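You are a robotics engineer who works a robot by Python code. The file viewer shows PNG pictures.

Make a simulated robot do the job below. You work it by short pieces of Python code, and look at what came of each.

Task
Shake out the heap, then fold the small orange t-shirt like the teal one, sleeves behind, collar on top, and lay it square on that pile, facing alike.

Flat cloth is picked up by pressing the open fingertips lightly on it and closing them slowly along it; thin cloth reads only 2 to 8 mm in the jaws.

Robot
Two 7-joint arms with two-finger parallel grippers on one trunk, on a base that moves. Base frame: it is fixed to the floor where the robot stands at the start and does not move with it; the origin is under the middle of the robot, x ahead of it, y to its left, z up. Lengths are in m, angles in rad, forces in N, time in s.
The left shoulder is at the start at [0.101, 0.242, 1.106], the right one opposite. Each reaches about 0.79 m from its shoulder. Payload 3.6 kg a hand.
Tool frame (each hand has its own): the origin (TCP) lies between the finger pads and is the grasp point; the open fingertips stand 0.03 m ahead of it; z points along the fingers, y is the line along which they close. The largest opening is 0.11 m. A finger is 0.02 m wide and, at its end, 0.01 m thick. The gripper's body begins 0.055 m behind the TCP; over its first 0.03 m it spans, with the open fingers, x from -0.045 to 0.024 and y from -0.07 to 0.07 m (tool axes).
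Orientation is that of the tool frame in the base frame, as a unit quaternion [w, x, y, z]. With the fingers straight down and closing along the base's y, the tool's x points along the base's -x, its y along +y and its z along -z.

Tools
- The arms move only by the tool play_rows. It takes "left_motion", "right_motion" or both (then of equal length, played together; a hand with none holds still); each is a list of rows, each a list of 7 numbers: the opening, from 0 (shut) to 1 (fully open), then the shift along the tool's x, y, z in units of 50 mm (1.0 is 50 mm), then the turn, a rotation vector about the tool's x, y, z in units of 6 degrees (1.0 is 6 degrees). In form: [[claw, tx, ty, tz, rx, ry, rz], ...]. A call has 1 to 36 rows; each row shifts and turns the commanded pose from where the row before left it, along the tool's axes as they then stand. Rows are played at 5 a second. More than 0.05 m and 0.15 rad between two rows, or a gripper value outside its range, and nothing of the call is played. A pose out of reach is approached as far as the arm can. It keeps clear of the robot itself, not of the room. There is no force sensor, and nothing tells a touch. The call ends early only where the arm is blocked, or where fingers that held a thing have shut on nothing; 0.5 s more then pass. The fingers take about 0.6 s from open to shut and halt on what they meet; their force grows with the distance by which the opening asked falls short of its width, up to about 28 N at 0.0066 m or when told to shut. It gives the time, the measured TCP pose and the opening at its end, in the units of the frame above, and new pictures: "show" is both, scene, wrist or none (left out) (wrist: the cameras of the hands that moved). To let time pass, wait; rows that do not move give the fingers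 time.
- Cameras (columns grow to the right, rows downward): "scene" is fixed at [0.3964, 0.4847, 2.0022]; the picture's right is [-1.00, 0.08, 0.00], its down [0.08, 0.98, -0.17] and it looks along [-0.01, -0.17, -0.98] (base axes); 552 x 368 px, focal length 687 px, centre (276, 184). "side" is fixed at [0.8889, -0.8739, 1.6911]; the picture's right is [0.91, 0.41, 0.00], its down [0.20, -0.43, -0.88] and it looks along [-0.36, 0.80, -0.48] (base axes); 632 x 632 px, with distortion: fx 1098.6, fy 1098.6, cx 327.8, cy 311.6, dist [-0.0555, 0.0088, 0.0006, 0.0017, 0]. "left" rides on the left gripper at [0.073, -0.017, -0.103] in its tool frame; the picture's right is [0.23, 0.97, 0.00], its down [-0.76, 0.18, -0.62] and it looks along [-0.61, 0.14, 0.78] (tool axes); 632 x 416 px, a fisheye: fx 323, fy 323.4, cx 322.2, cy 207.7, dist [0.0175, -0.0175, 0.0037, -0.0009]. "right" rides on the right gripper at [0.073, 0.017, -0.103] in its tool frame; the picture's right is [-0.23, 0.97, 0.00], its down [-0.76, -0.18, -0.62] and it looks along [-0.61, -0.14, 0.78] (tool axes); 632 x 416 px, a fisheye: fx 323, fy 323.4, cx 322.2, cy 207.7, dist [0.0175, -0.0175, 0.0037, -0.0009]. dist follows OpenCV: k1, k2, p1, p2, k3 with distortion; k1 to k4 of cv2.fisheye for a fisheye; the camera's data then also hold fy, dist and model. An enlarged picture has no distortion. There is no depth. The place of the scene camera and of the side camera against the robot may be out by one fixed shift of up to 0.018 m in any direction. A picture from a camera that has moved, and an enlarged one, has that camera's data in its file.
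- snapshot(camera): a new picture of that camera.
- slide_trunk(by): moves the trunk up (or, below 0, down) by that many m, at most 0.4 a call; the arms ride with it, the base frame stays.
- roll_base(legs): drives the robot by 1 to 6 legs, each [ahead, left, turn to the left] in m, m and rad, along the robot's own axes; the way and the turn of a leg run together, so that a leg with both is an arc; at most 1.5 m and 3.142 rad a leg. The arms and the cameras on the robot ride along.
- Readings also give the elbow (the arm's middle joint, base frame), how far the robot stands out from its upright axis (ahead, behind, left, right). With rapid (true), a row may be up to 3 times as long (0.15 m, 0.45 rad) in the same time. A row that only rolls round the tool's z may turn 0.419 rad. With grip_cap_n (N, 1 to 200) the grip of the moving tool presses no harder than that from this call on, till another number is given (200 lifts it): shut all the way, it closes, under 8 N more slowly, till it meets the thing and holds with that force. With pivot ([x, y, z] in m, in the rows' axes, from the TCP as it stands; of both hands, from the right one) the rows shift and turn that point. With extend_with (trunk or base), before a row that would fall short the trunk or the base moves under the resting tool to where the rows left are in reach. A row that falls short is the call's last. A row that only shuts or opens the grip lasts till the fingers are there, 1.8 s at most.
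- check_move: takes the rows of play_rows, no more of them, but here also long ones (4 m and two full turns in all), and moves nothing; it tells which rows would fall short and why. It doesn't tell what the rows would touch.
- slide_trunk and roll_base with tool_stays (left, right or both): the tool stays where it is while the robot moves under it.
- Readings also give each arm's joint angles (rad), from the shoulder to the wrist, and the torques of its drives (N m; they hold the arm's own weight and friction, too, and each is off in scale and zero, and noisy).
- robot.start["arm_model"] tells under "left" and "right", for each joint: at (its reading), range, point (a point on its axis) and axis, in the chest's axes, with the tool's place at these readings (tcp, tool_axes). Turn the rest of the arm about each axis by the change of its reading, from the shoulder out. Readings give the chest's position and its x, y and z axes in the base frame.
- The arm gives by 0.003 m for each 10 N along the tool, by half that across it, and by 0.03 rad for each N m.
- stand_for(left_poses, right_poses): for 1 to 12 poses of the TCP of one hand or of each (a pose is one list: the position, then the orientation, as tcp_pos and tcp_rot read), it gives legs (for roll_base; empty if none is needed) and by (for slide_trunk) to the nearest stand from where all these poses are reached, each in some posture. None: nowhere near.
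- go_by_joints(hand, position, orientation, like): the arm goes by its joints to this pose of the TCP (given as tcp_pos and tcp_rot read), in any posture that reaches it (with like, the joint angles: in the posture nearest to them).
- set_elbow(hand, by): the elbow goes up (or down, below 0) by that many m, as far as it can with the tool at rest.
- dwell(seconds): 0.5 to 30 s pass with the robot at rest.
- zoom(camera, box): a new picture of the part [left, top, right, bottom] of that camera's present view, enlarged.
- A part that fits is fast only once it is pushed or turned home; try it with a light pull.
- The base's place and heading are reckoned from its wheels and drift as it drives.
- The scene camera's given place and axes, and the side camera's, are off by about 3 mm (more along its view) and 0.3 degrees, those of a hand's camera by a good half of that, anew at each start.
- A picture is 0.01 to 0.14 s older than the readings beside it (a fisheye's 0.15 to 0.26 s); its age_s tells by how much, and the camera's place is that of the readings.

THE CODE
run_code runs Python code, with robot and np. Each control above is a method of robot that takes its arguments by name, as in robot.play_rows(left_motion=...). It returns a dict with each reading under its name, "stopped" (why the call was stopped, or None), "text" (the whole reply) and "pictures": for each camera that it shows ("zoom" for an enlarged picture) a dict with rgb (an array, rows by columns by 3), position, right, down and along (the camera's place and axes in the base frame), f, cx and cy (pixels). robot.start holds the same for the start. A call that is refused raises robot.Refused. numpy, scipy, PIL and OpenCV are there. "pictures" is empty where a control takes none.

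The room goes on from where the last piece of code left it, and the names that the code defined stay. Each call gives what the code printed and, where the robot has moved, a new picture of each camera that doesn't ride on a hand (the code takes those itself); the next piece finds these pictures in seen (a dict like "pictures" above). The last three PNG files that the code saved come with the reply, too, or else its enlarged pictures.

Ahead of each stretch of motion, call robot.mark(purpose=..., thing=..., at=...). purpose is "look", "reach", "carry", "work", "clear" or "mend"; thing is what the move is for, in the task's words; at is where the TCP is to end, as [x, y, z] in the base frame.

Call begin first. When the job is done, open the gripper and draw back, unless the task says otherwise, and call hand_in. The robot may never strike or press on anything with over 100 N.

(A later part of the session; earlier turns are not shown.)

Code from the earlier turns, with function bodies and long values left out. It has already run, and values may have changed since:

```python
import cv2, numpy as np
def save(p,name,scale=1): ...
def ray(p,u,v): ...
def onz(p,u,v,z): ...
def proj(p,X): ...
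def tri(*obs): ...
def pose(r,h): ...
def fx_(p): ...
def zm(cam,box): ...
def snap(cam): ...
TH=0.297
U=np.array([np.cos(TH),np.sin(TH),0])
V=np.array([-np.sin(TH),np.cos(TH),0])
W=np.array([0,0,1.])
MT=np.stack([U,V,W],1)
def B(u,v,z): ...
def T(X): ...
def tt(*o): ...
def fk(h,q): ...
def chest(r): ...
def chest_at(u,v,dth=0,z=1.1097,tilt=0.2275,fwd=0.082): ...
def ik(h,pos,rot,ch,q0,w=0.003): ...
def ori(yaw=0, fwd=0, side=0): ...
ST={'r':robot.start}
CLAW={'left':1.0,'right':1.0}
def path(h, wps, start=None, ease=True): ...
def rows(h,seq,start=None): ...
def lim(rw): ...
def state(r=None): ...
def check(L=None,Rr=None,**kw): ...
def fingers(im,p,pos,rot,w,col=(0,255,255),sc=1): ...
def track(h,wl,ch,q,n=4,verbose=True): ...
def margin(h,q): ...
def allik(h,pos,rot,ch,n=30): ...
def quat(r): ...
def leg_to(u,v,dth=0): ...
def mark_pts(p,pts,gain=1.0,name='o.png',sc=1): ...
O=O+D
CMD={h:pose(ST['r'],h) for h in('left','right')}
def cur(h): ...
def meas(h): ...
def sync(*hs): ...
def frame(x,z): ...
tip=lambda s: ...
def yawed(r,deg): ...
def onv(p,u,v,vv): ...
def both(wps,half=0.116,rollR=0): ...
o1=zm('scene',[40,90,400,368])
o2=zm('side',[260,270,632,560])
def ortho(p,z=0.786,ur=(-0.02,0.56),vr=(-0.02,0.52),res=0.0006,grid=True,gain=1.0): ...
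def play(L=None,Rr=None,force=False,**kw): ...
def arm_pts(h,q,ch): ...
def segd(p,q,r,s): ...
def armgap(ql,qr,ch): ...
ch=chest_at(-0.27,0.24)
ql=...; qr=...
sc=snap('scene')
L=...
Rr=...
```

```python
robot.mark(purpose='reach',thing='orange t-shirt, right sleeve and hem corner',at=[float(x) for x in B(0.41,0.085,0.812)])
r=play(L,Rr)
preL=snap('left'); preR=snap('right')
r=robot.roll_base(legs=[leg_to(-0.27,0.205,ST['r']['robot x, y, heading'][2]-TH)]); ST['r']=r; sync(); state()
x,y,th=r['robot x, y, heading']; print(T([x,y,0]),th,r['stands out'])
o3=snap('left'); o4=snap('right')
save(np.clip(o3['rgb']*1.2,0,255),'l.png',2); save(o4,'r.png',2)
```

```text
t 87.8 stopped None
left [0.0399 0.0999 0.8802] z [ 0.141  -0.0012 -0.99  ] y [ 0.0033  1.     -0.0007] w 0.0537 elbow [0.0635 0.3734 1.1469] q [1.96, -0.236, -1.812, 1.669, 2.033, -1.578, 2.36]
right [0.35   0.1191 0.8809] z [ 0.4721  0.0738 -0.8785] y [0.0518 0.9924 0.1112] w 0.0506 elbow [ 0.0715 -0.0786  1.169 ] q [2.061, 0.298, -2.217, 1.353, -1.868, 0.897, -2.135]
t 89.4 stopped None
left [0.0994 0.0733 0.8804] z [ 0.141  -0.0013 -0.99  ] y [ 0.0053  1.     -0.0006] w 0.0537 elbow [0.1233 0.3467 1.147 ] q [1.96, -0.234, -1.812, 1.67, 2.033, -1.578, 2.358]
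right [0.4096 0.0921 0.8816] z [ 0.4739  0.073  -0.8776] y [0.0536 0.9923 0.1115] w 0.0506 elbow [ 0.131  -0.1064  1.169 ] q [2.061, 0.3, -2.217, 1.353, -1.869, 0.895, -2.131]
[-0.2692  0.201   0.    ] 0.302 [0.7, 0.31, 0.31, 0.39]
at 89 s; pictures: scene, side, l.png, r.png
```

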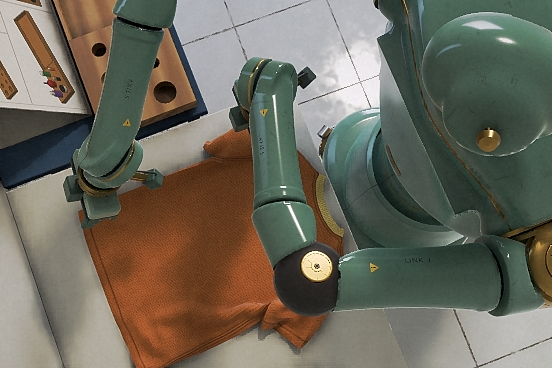

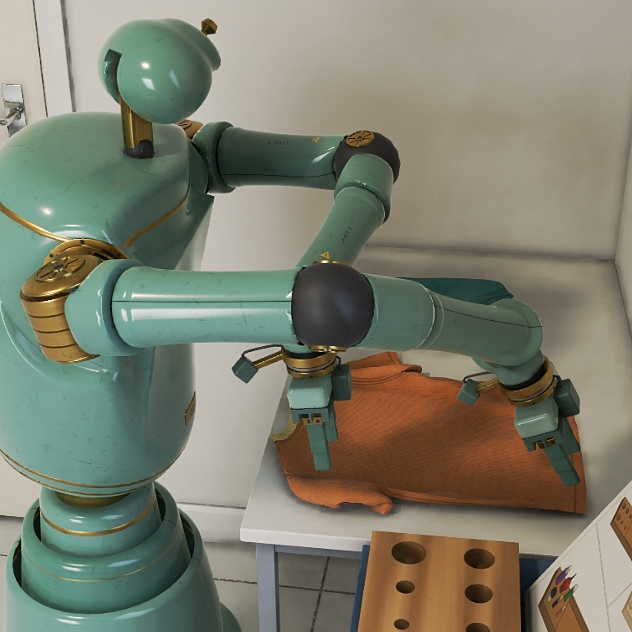

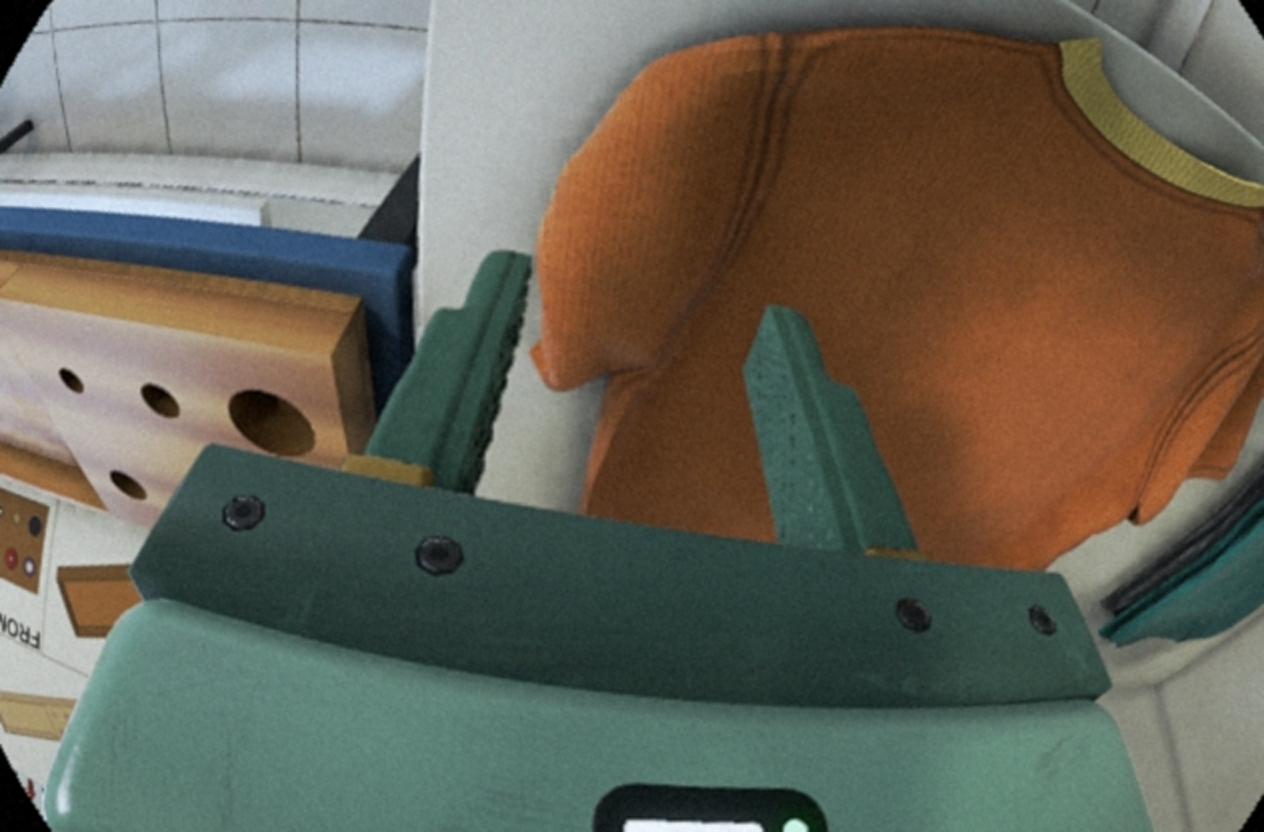

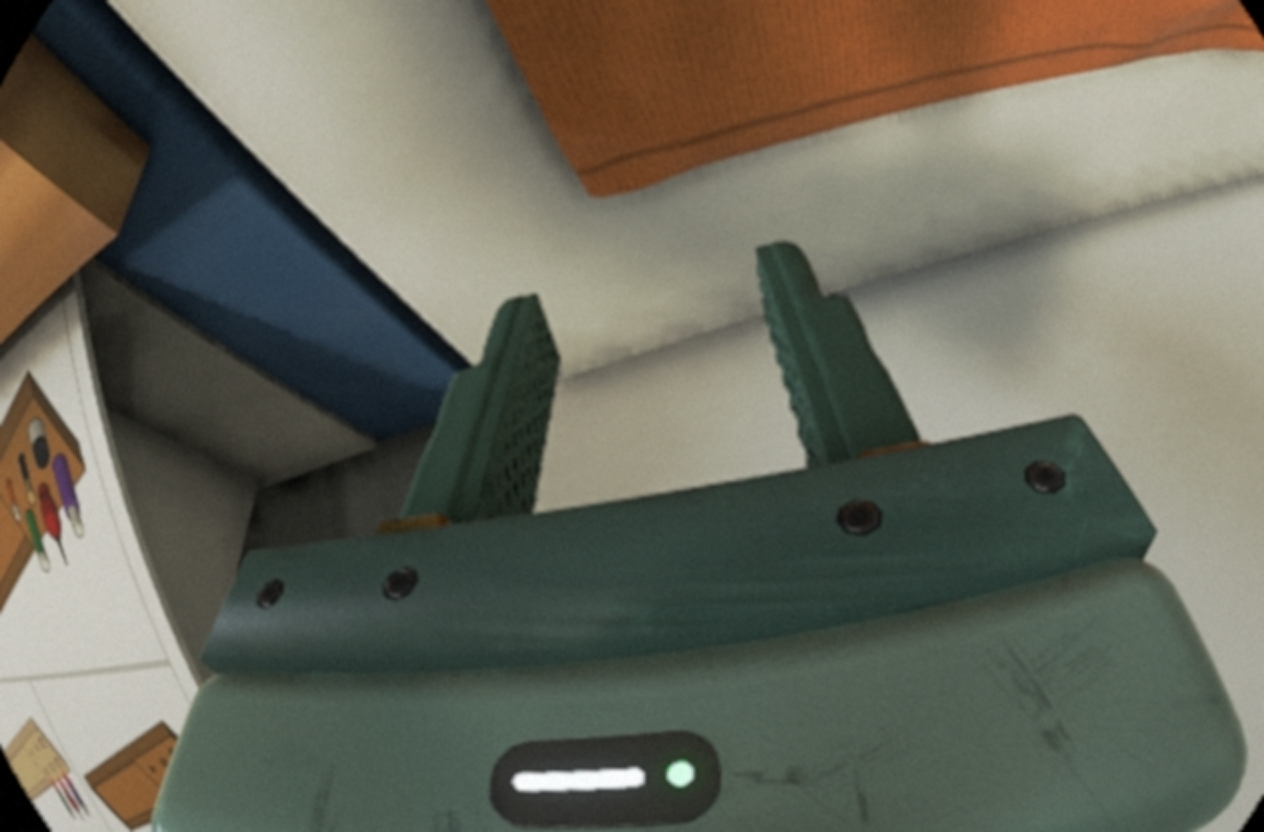

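```python
a_=ortho(o3,0.786,(-0.01,0.25),(-0.02,0.30),0.0004,gain=1.2); b_=ortho(preL,0.786,(-0.01,0.25),(-0.02,0.30),0.0004,gain=1.2)
save(np.hstack([a_,b_]),'a.png')
a_=ortho(o4,0.786,(0.33,0.58),(-0.02,0.25),0.0004); b_=ortho(preR,0.786,(0.33,0.58),(-0.02,0.25),0.0004)
save(np.hstack([a_,b_]),'b.png')
q_=zm('side',[520,430,620,530]); im=q_['rgb'].copy(); fingers(im,q_,*meas('right'),0.0506)
q2=zm('side',[270,410,370,510]); im2=q2['rgb'].copy(); fingers(im2,q2,*meas('left'),0.0537)
save(np.hstack([im2,im]),'c.png')
```

```text
at 89 s; pictures: a.png, b.png, c.png
```

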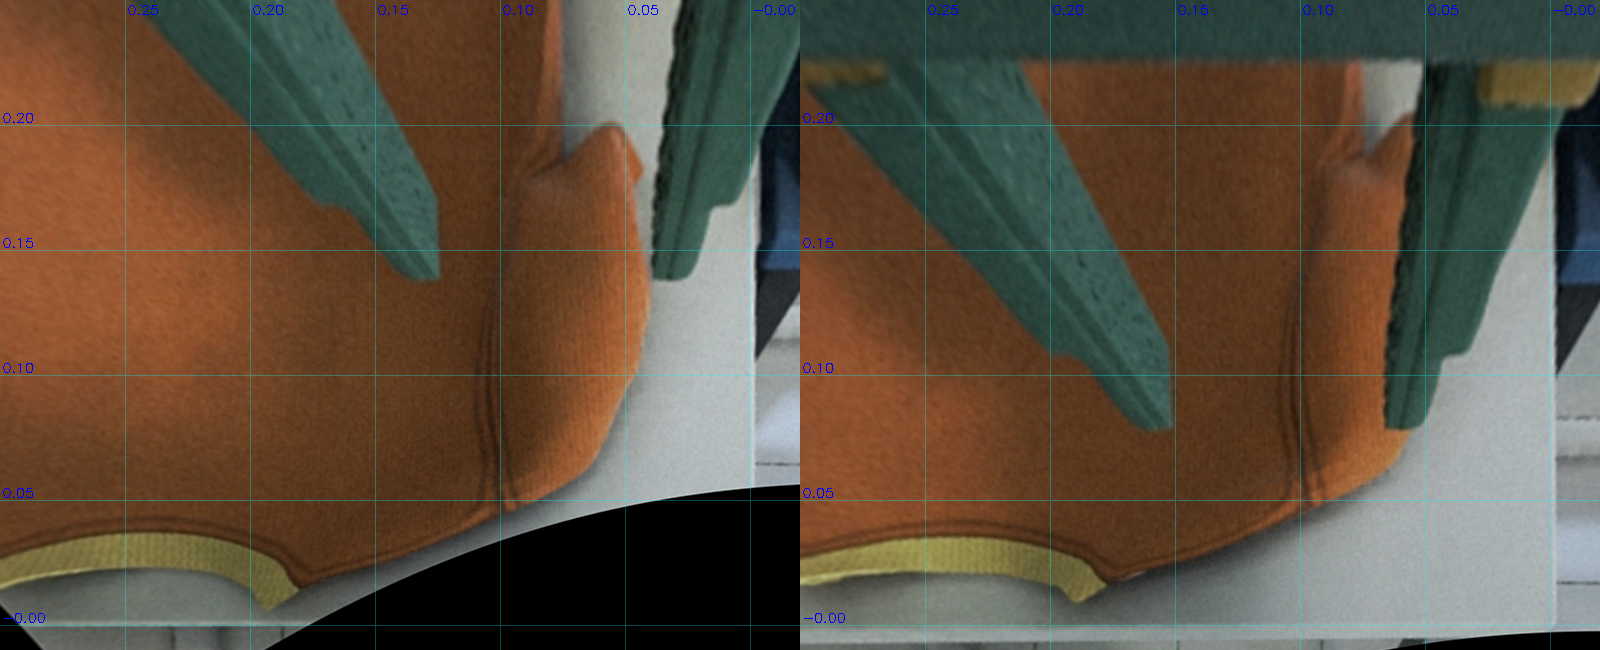

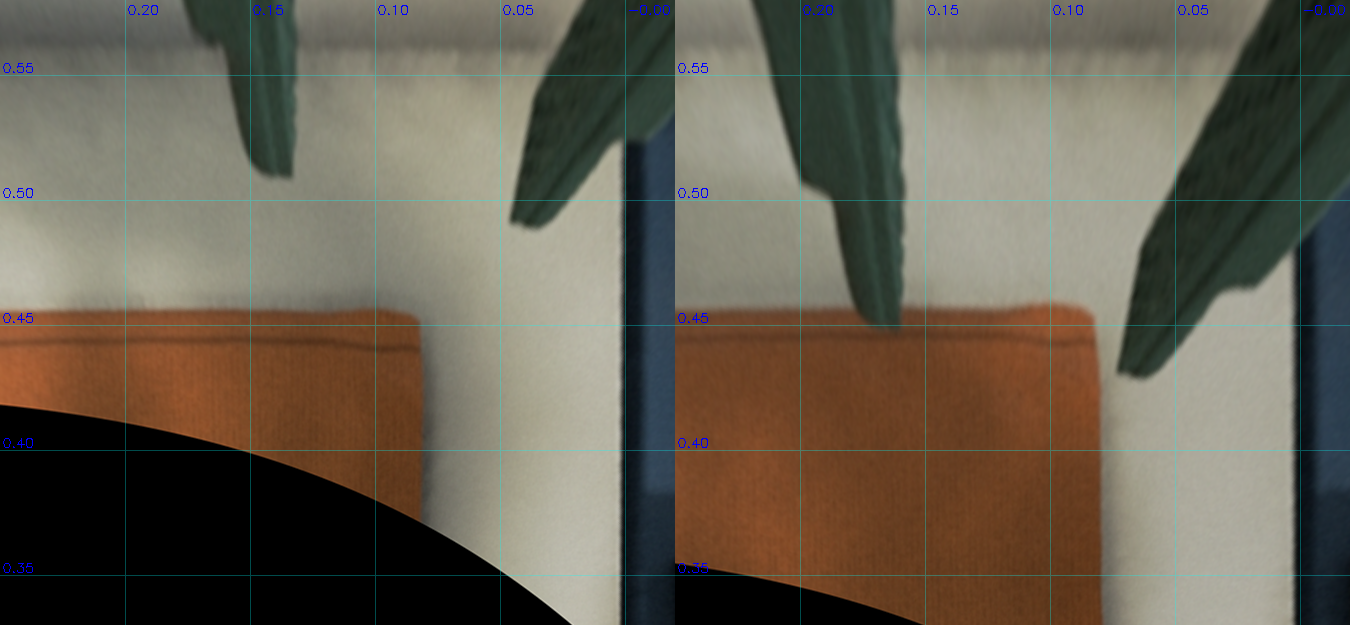

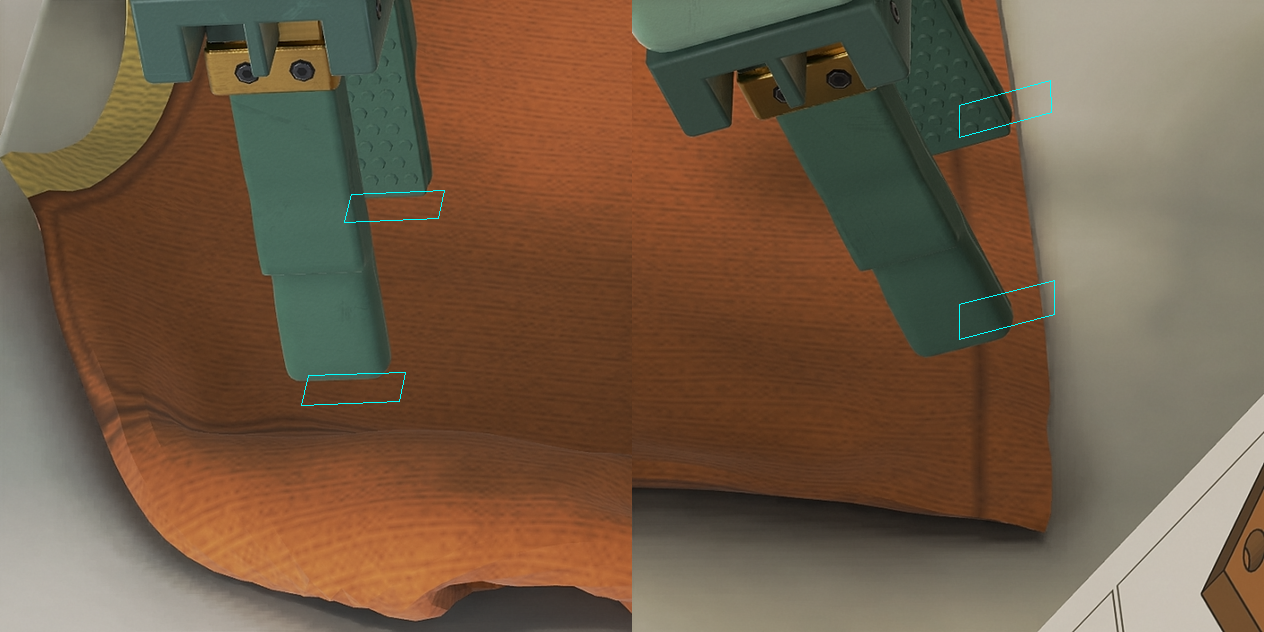

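```python
def tp(u,v,z,w,rot,s):
    # TCP so that the pad edge of finger s (tool y side) has its middle over (u,v) and its lowest corner at height z
    c=rot.apply([0,s*w/2,0.03]); low=min(rot.apply([x,s*w/2,0.03])[2] for x in(-0.009,0.009))
    p=B(u,v,0)-c; p[2]=z-low; return p
def tips(h):
    p,r_=meas(h); w=ST['r'][h+'_gripper_width']
    return [np.round(min([T(p+r_.apply([x,s*y,0.03])) for x in(-0.009,0.009) for y in (w/2,w/2+0.008)],key=lambda a:a[2]),4) for s in(-1,1)]
def defl():
    for h in('left','right'): print(h,'meas-cmd',(meas(h)[0]-CMD[h][0])@MT,'tips',tips(h))
oR=ori(-3,28,5); oL=ori(0,8,3)
gR=dict(u=0.427,v=0.114,z=0.787); gL=dict(u=0.11,v=0.072,z=0.786)
Rr=path('right',[(5,tp(**gR,w=0.045,rot=oR,s=1),oR,0.045/0.11)])
L=path('left',[(2,tp(0.11,0.074,0.83,0.052,oL,1),oL,0.052/0.11),(5,tp(**gL,w=0.052,rot=oL,s=1),oL,0.052/0.11)])
r=play(L,Rr); defl()
q_=zm('side',[520,450,620,550]); q2=zm('side',[270,440,400,540])
save(np.hstack([q2['rgb'],q_['rgb']]),'c.png'); save(np.vstack([np.clip(snap('left')['rgb']*1.2,0,255),snap('right')['rgb']]),'h.png',1.5)
```

```text
t 91.7 stopped None
left [0.1066 0.0438 0.8158] z [ 0.1449  0.0503 -0.9882] y [0.0055 0.9987 0.0516] w 0.0537 elbow [0.11   0.3079 1.093 ] q [1.787, -0.372, -1.897, 1.424, 1.948, -1.59, 2.286]
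right [0.4115 0.0894 0.8205] z [ 0.4737  0.065  -0.8783] y [0.0484 0.9938 0.0997] w 0.0445 elbow [ 0.1384 -0.0982  1.1259] q [1.92, 0.276, -2.215, 1.271, -1.967, 0.836, -2.082]
left meas-cmd [ 0.0007 -0.0007  0.0002] tips [array([0.1018, 0.0106, 0.7831]), array([0.1022, 0.0722, 0.7862])]
right meas-cmd [-0.0004  0.0001  0.0055] tips [array([0.4163, 0.0621, 0.7869]), array([0.4189, 0.1143, 0.7922])]
at 92 s; pictures: scene, side, c.png, h.png
```

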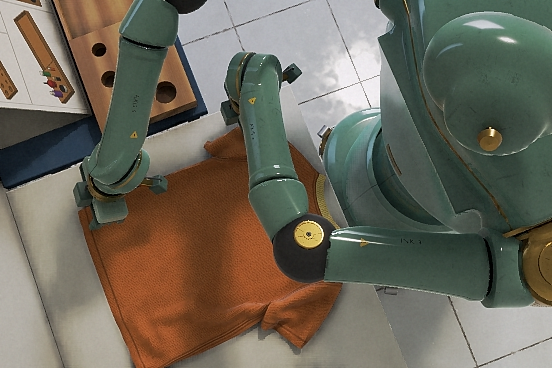

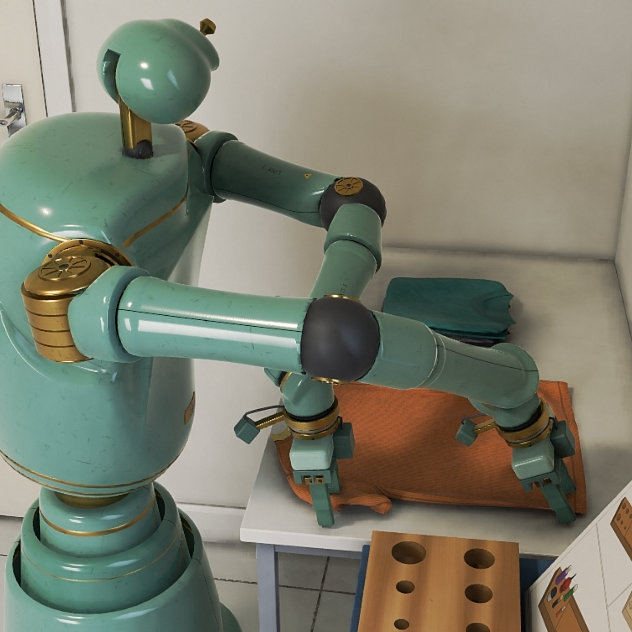

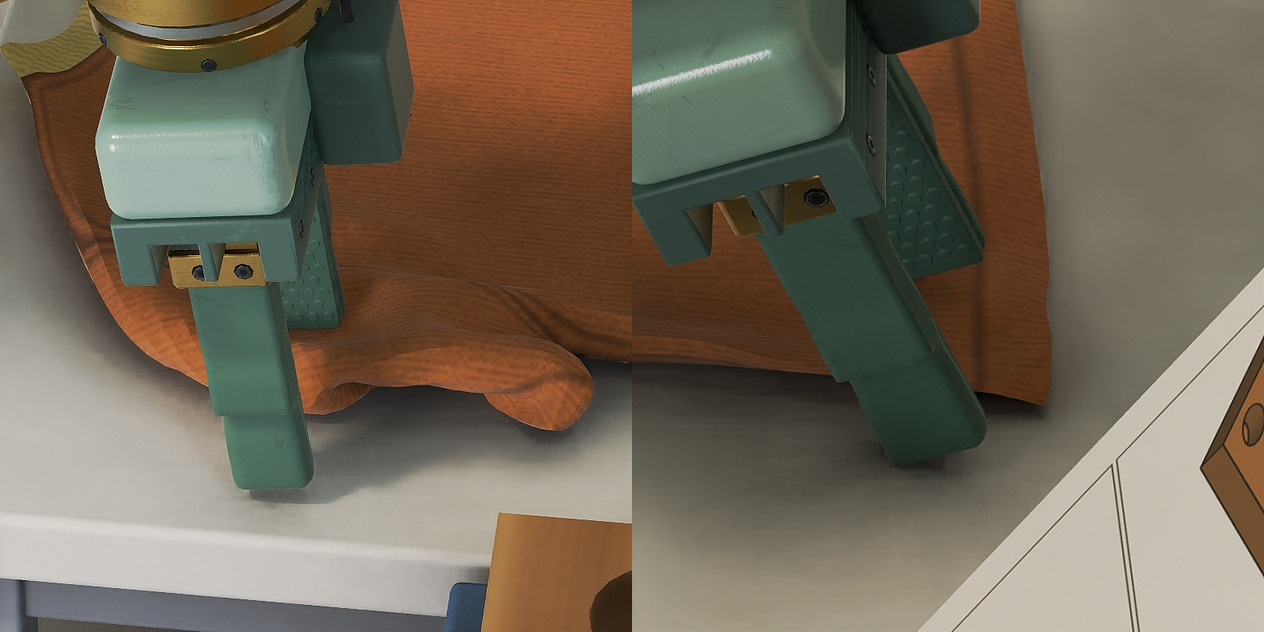

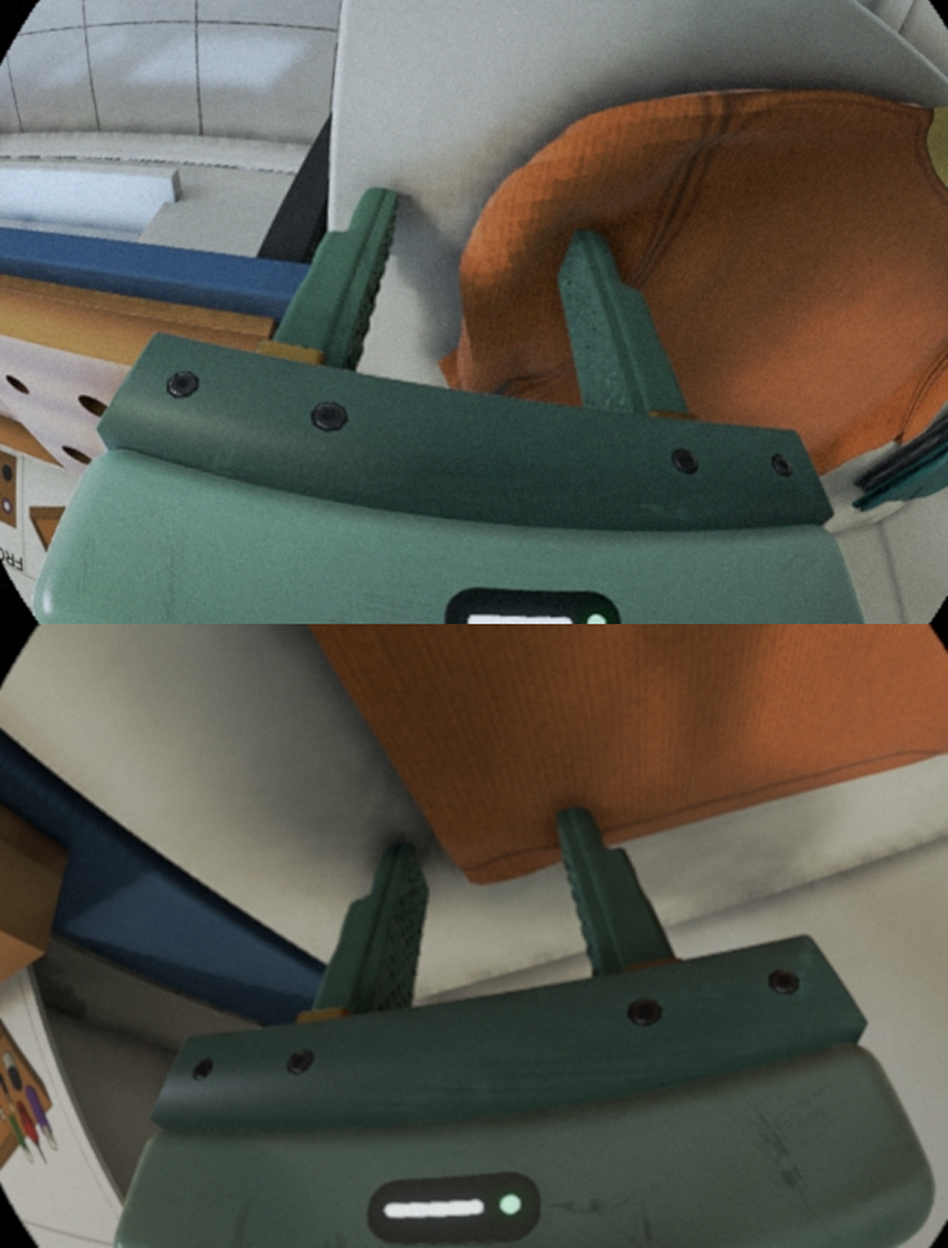

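```python
def closing(u,v,zf,w0,rot,s,n=7,tail=2):
    seq=[]
    for w in list(np.linspace(w0,0,n+1)[1:])+[0]*tail:
        we=max(w,0.004); seq.append((tp(u,v,zf(we),we,rot,s),rot,w/0.11))
    return seq
oR=ori(-3,28,3)
Rr=closing(0.427,0.114,lambda w:0.7845+0.07*(w+0.008),0.045,oR,1)
L=closing(0.11,0.072,lambda w:0.7795+0.052*(w+0.008)+0.001,0.052,oL,1)
robot.mark(purpose='work',thing='orange t-shirt, right side fold',at=[float(x) for x in B(0.41,0.2,0.825)])
r=play(L,Rr); defl()
q_=zm('side',[520,450,620,550]); q2=zm('side',[270,440,400,540])
save(np.hstack([q2['rgb'],q_['rgb']]),'c.png'); save(np.vstack([np.clip(snap('left')['rgb']*1.2,0,255),snap('right')['rgb']]),'h.png',1.5)
```

```text
t 93.6 stopped None
left [0.1067 0.0668 0.8132] z [ 0.1412  0.0533 -0.9885] y [-0.0008  0.9986  0.0537] w 0.0025 elbow [0.1183 0.3274 1.097 ] q [1.801, -0.304, -1.911, 1.525, 1.927, -1.571, 2.318]
right [0.4133 0.1096 0.8198] z [ 0.4777  0.0456 -0.8773] y [0.0493 0.9957 0.0786] w 0.0042 elbow [ 0.1417 -0.078   1.1241] q [1.913, 0.209, -2.217, 1.229, -1.972, 0.867, -2.07]
left meas-cmd [ 0.0009 -0.0016  0.0013] tips [array([0.1021, 0.0593, 0.7818]), array([0.1021, 0.0697, 0.7823])]
right meas-cmd [ 0.0004 -0.001   0.004 ] tips [array([0.4192, 0.1016, 0.7884]), array([0.4198, 0.1138, 0.7894])]
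at 94 s; pictures: scene, side, c.png, h.png
```

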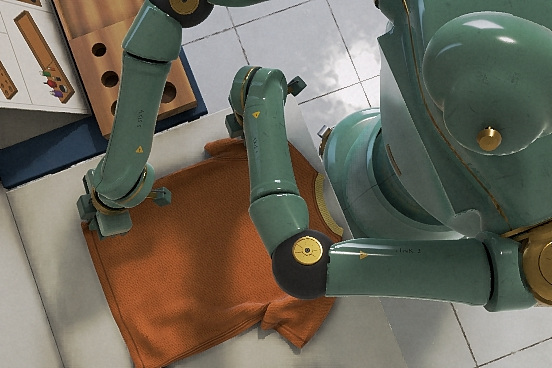

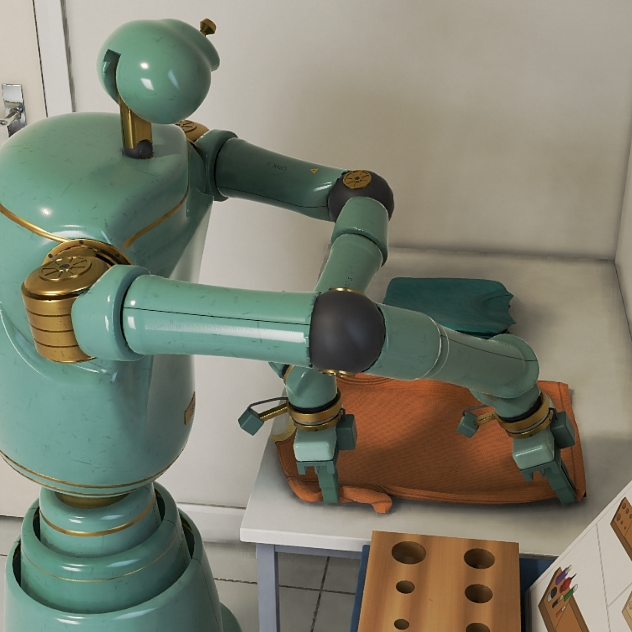

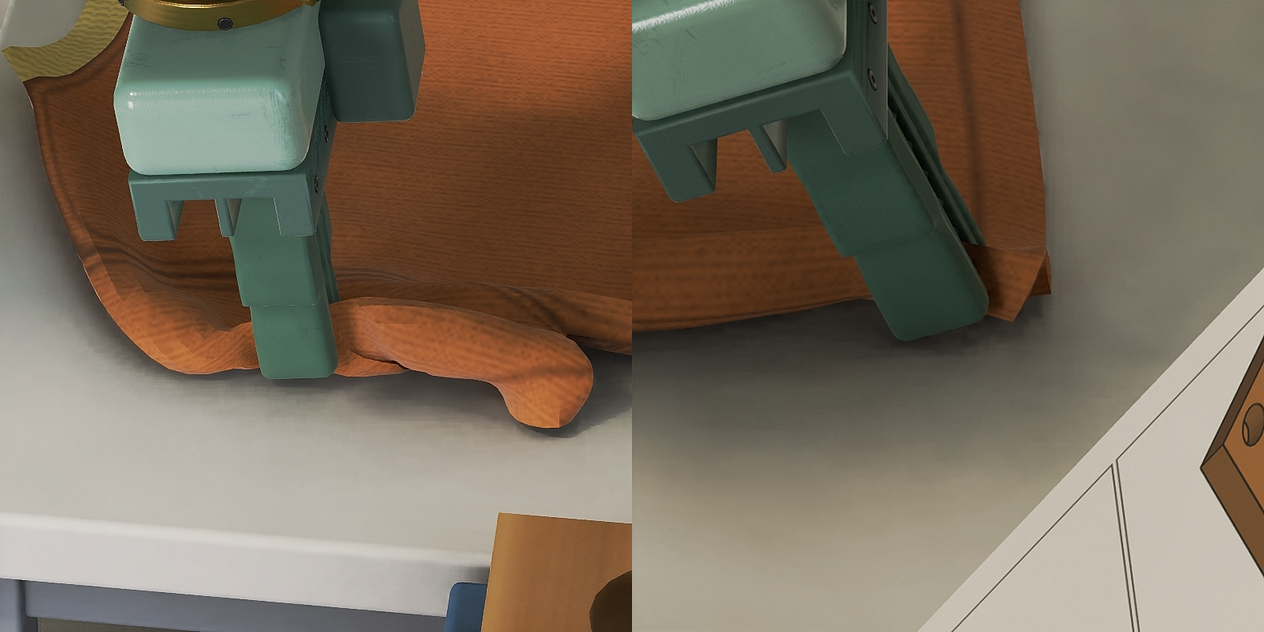

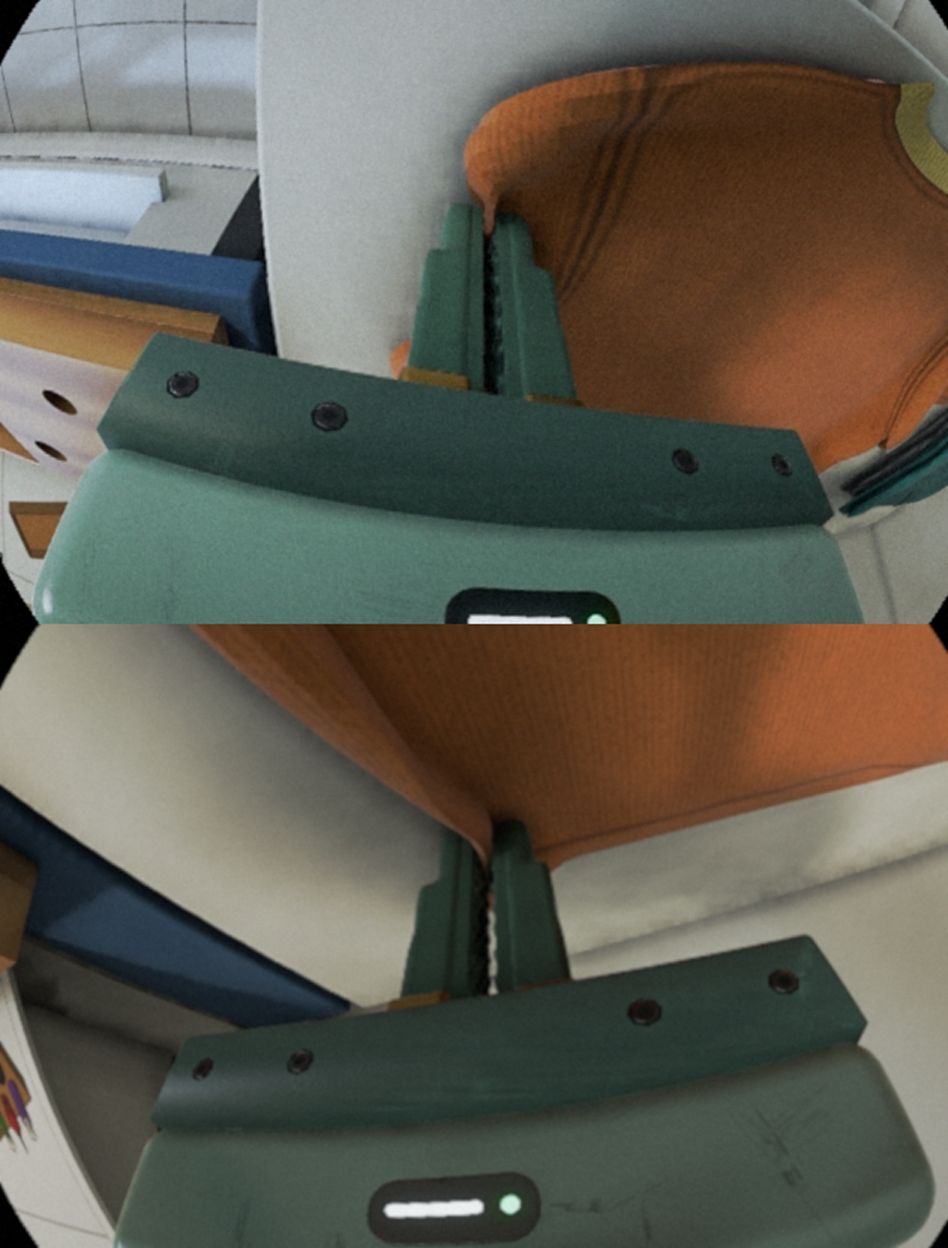

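```python
def arc(u0,u1,v0,v1,z0,z1,yaw,f0,f1,s0,s1,s,n,k=0.88,w=0.004):
    seq=[]; r_=abs(v1-v0)/2
    for i in range(1,n+1):
        t=i/n; t=0.5*t+0.5*(3*t*t-2*t**3); a_=np.pi*t
        rot=ori(yaw,f0+(f1-f0)*t,s0+(s1-s0)*t)
        q=(1-np.cos(a_))/2; q=0.75*q+0.25*t
        seq.append((tp(u0+(u1-u0)*t,v0+(v1-v0)*q,z0+(z1-z0)*t+k*r_*np.sin(a_),w,rot,s),rot,0))
    return seq
L=arc(0.11,0.11,0.071,0.231,0.782,0.798,0,8,8,3,-32,1,16)
Rr=arc(0.427,0.427,0.114,0.190,0.788,0.802,-3,28,28,3,-24,1,16)
check(L,Rr)
r=play(L,Rr); defl()
o2=zm('side',[260,300,632,560]); save(o2,'d.png',1.5); save(np.vstack([np.clip(snap('left')['rgb']*1.2,0,255),snap('right')['rgb']]),'h.png',1.5)
```

```text
L 16 (np.float64(0.0193), np.float64(0.048))
R 16 (np.float64(0.0096), np.float64(0.037))
every row is in reach
t 98.0 stopped None
left [0.1066 0.243  0.8246] z [ 0.1405 -0.5249 -0.8395] y [ 0.0024  0.8481 -0.5298] w 0.0025 elbow [0.0713 0.6284 1.0321] q [1.524, 0.71, -1.761, 2.307, 1.229, -1.061, 2.051]
right [0.4136 0.1979 0.8303] z [ 0.4675 -0.3565 -0.8089] y [ 0.0467  0.9238 -0.3801] w 0.0039 elbow [0.1195 0.0812 1.0741] q [1.742, -0.309, -2.185, 0.586, -2.173, 1.456, -2.545]
left meas-cmd [ 0.0008 -0.0021 -0.0007] tips [array([0.1019, 0.2255, 0.799 ]), array([0.1019, 0.2344, 0.7934])]
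right meas-cmd [ 0.0008 -0.0011 -0.0007] tips [array([0.4196, 0.1841, 0.8027]), array([0.4202, 0.1951, 0.7982])]
at 98 s; pictures: scene, side, d.png, h.png
```

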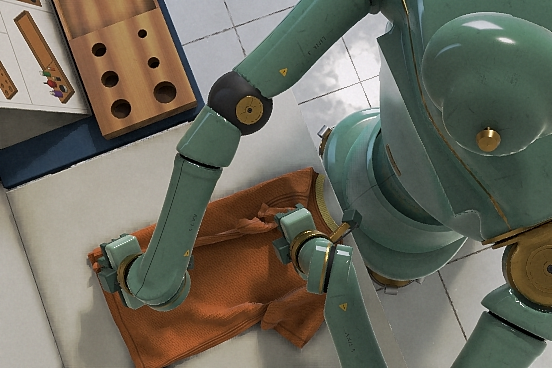

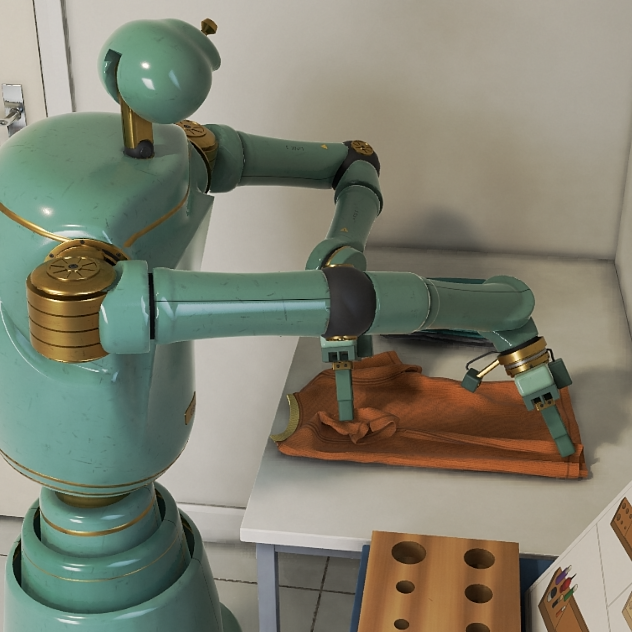

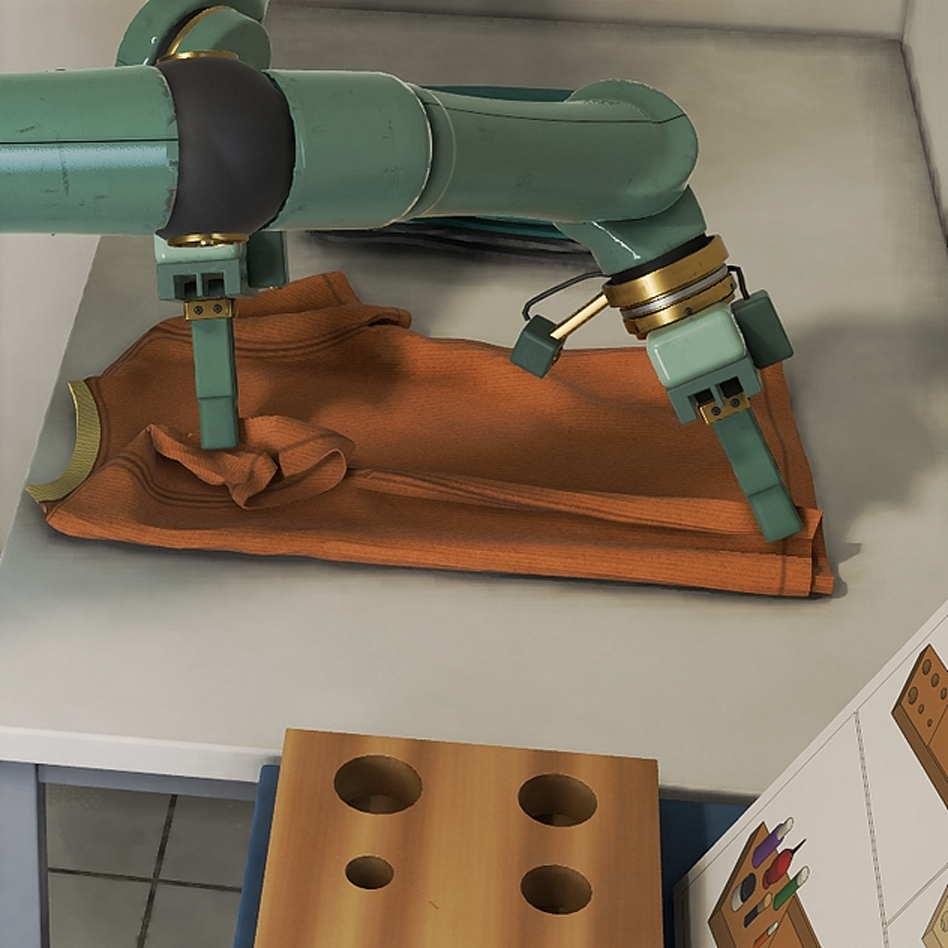

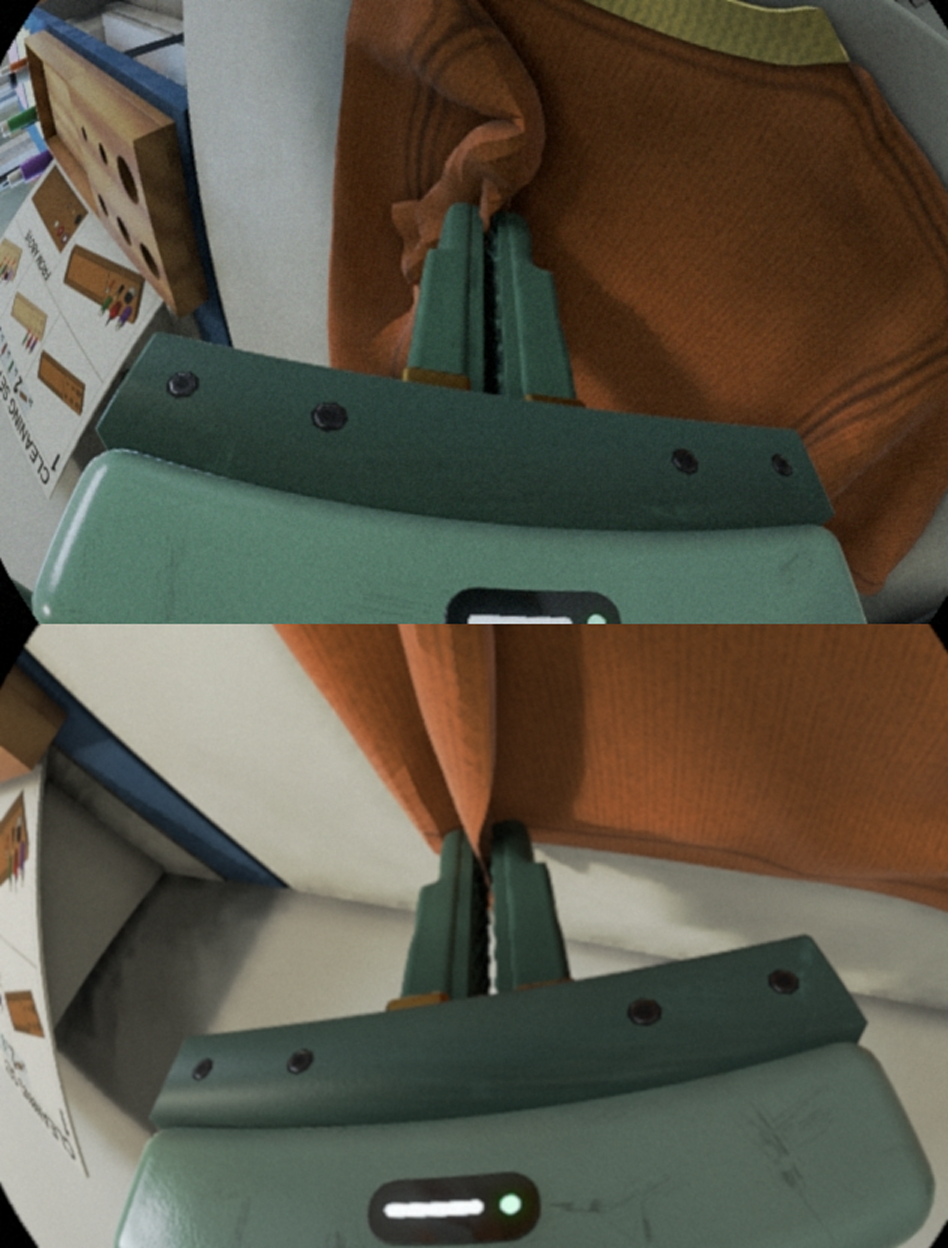

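```python
o1=zm('scene',[40,90,400,368]); o3=snap('left'); o4=snap('right')
save(ortho(o1,0.787),'a.png'); save(ortho(o2,0.786,vr=(0.05,0.52)),'b.png')
print([T(onz(o3,u/1.5,v/1.5,0.786)) for u,v in[(350,10),(335,180),(330,350)]])
print([T(onz(o4,u/1.5,(v-624)/1.5,0.792)) for u,v in[(276,626),(350,735),(428,838)]])
```

```text
[array([0.0629, 0.1461, 0.786 ]), array([0.1385, 0.1456, 0.786 ]), array([0.2621, 0.1427, 0.786 ])]
[array([0.3461, 0.1504, 0.792 ]), array([0.3881, 0.1508, 0.792 ]), array([0.445 , 0.1552, 0.792 ])]
at 98 s; pictures: a.png, b.png
```

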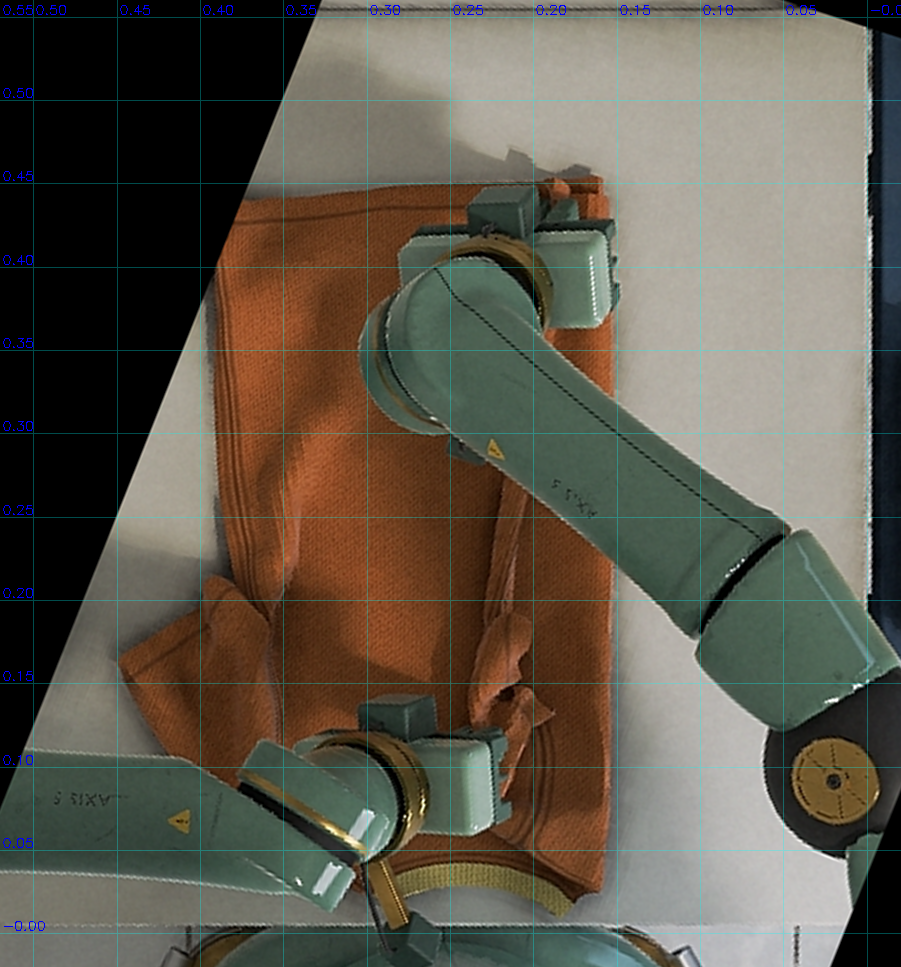

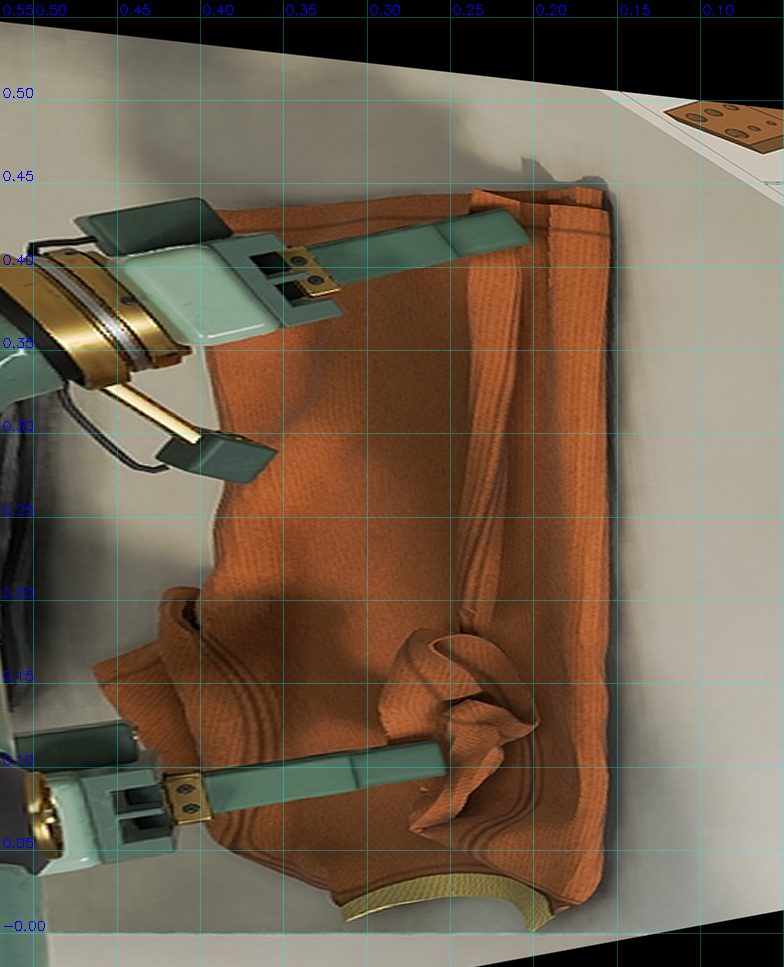

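```python
def rel(h,u,v,z,yaw,f,s0,s,dv,tiltend=8):
    # s: tool y side of the outer finger; it stays, then sweeps by dv
    sg=np.sign(s0); r1=ori(yaw,f,sg*14); r2=ori(yaw,f,sg*tiltend); r3=ori(yaw,f,0)
    return path(h,[(3,tp(u,v,z+0.004,0.026,r1,s),r1,0.026/0.11),(7,tp(u,v+dv,z+0.002,0.03,r2,s),r2,0.03/0.11),(10,tp(u,v+dv*1.3,z+0.05,0.04,r3,s),r3,0.04/0.11)])
L=rel('left',0.11,0.229,0.799,0,8,-32,-1,0.035)
Rr=rel('right',0.427,0.188,0.802,-3,28,-24,-1,0.03)
check(L,Rr)
robot.mark(purpose='clear',thing='orange t-shirt',at=[float(x) for x in L[-1][0]])
r=play(L,Rr)
o2=zm('side',[260,300,632,560]); save(o2,'d.png',1.5); save(np.vstack([np.clip(snap('left')['rgb']*1.2,0,255),snap('right')['rgb']]),'h.png',1.5)
o1=zm('scene',[40,90,400,368]); save(ortho(o1,0.787),'a.png')
```

```text
L 10 (np.float64(0.0247), np.float64(0.116))
R 10 (np.float64(0.0246), np.float64(0.065))
every row is in reach
t 100.5 stopped None
left [0.1064 0.2927 0.8796] z [ 0.141 -0.001 -0.99 ] y [ 0.0014  1.     -0.0008] w 0.0406 elbow [0.1128 0.5696 1.1471] q [1.97, 0.489, -1.885, 2.313, 1.857, -1.588, 2.304]
right [0.4141 0.2458 0.8828] z [ 0.469   0.0003 -0.8832] y [0.045  0.9987 0.0242] w 0.0399 elbow [0.1357 0.0334 1.1121] q [1.85, -0.138, -1.937, 0.846, -2.075, 1.262, -2.33]
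at 100 s; pictures: scene, side, d.png, h.png, a.png
```

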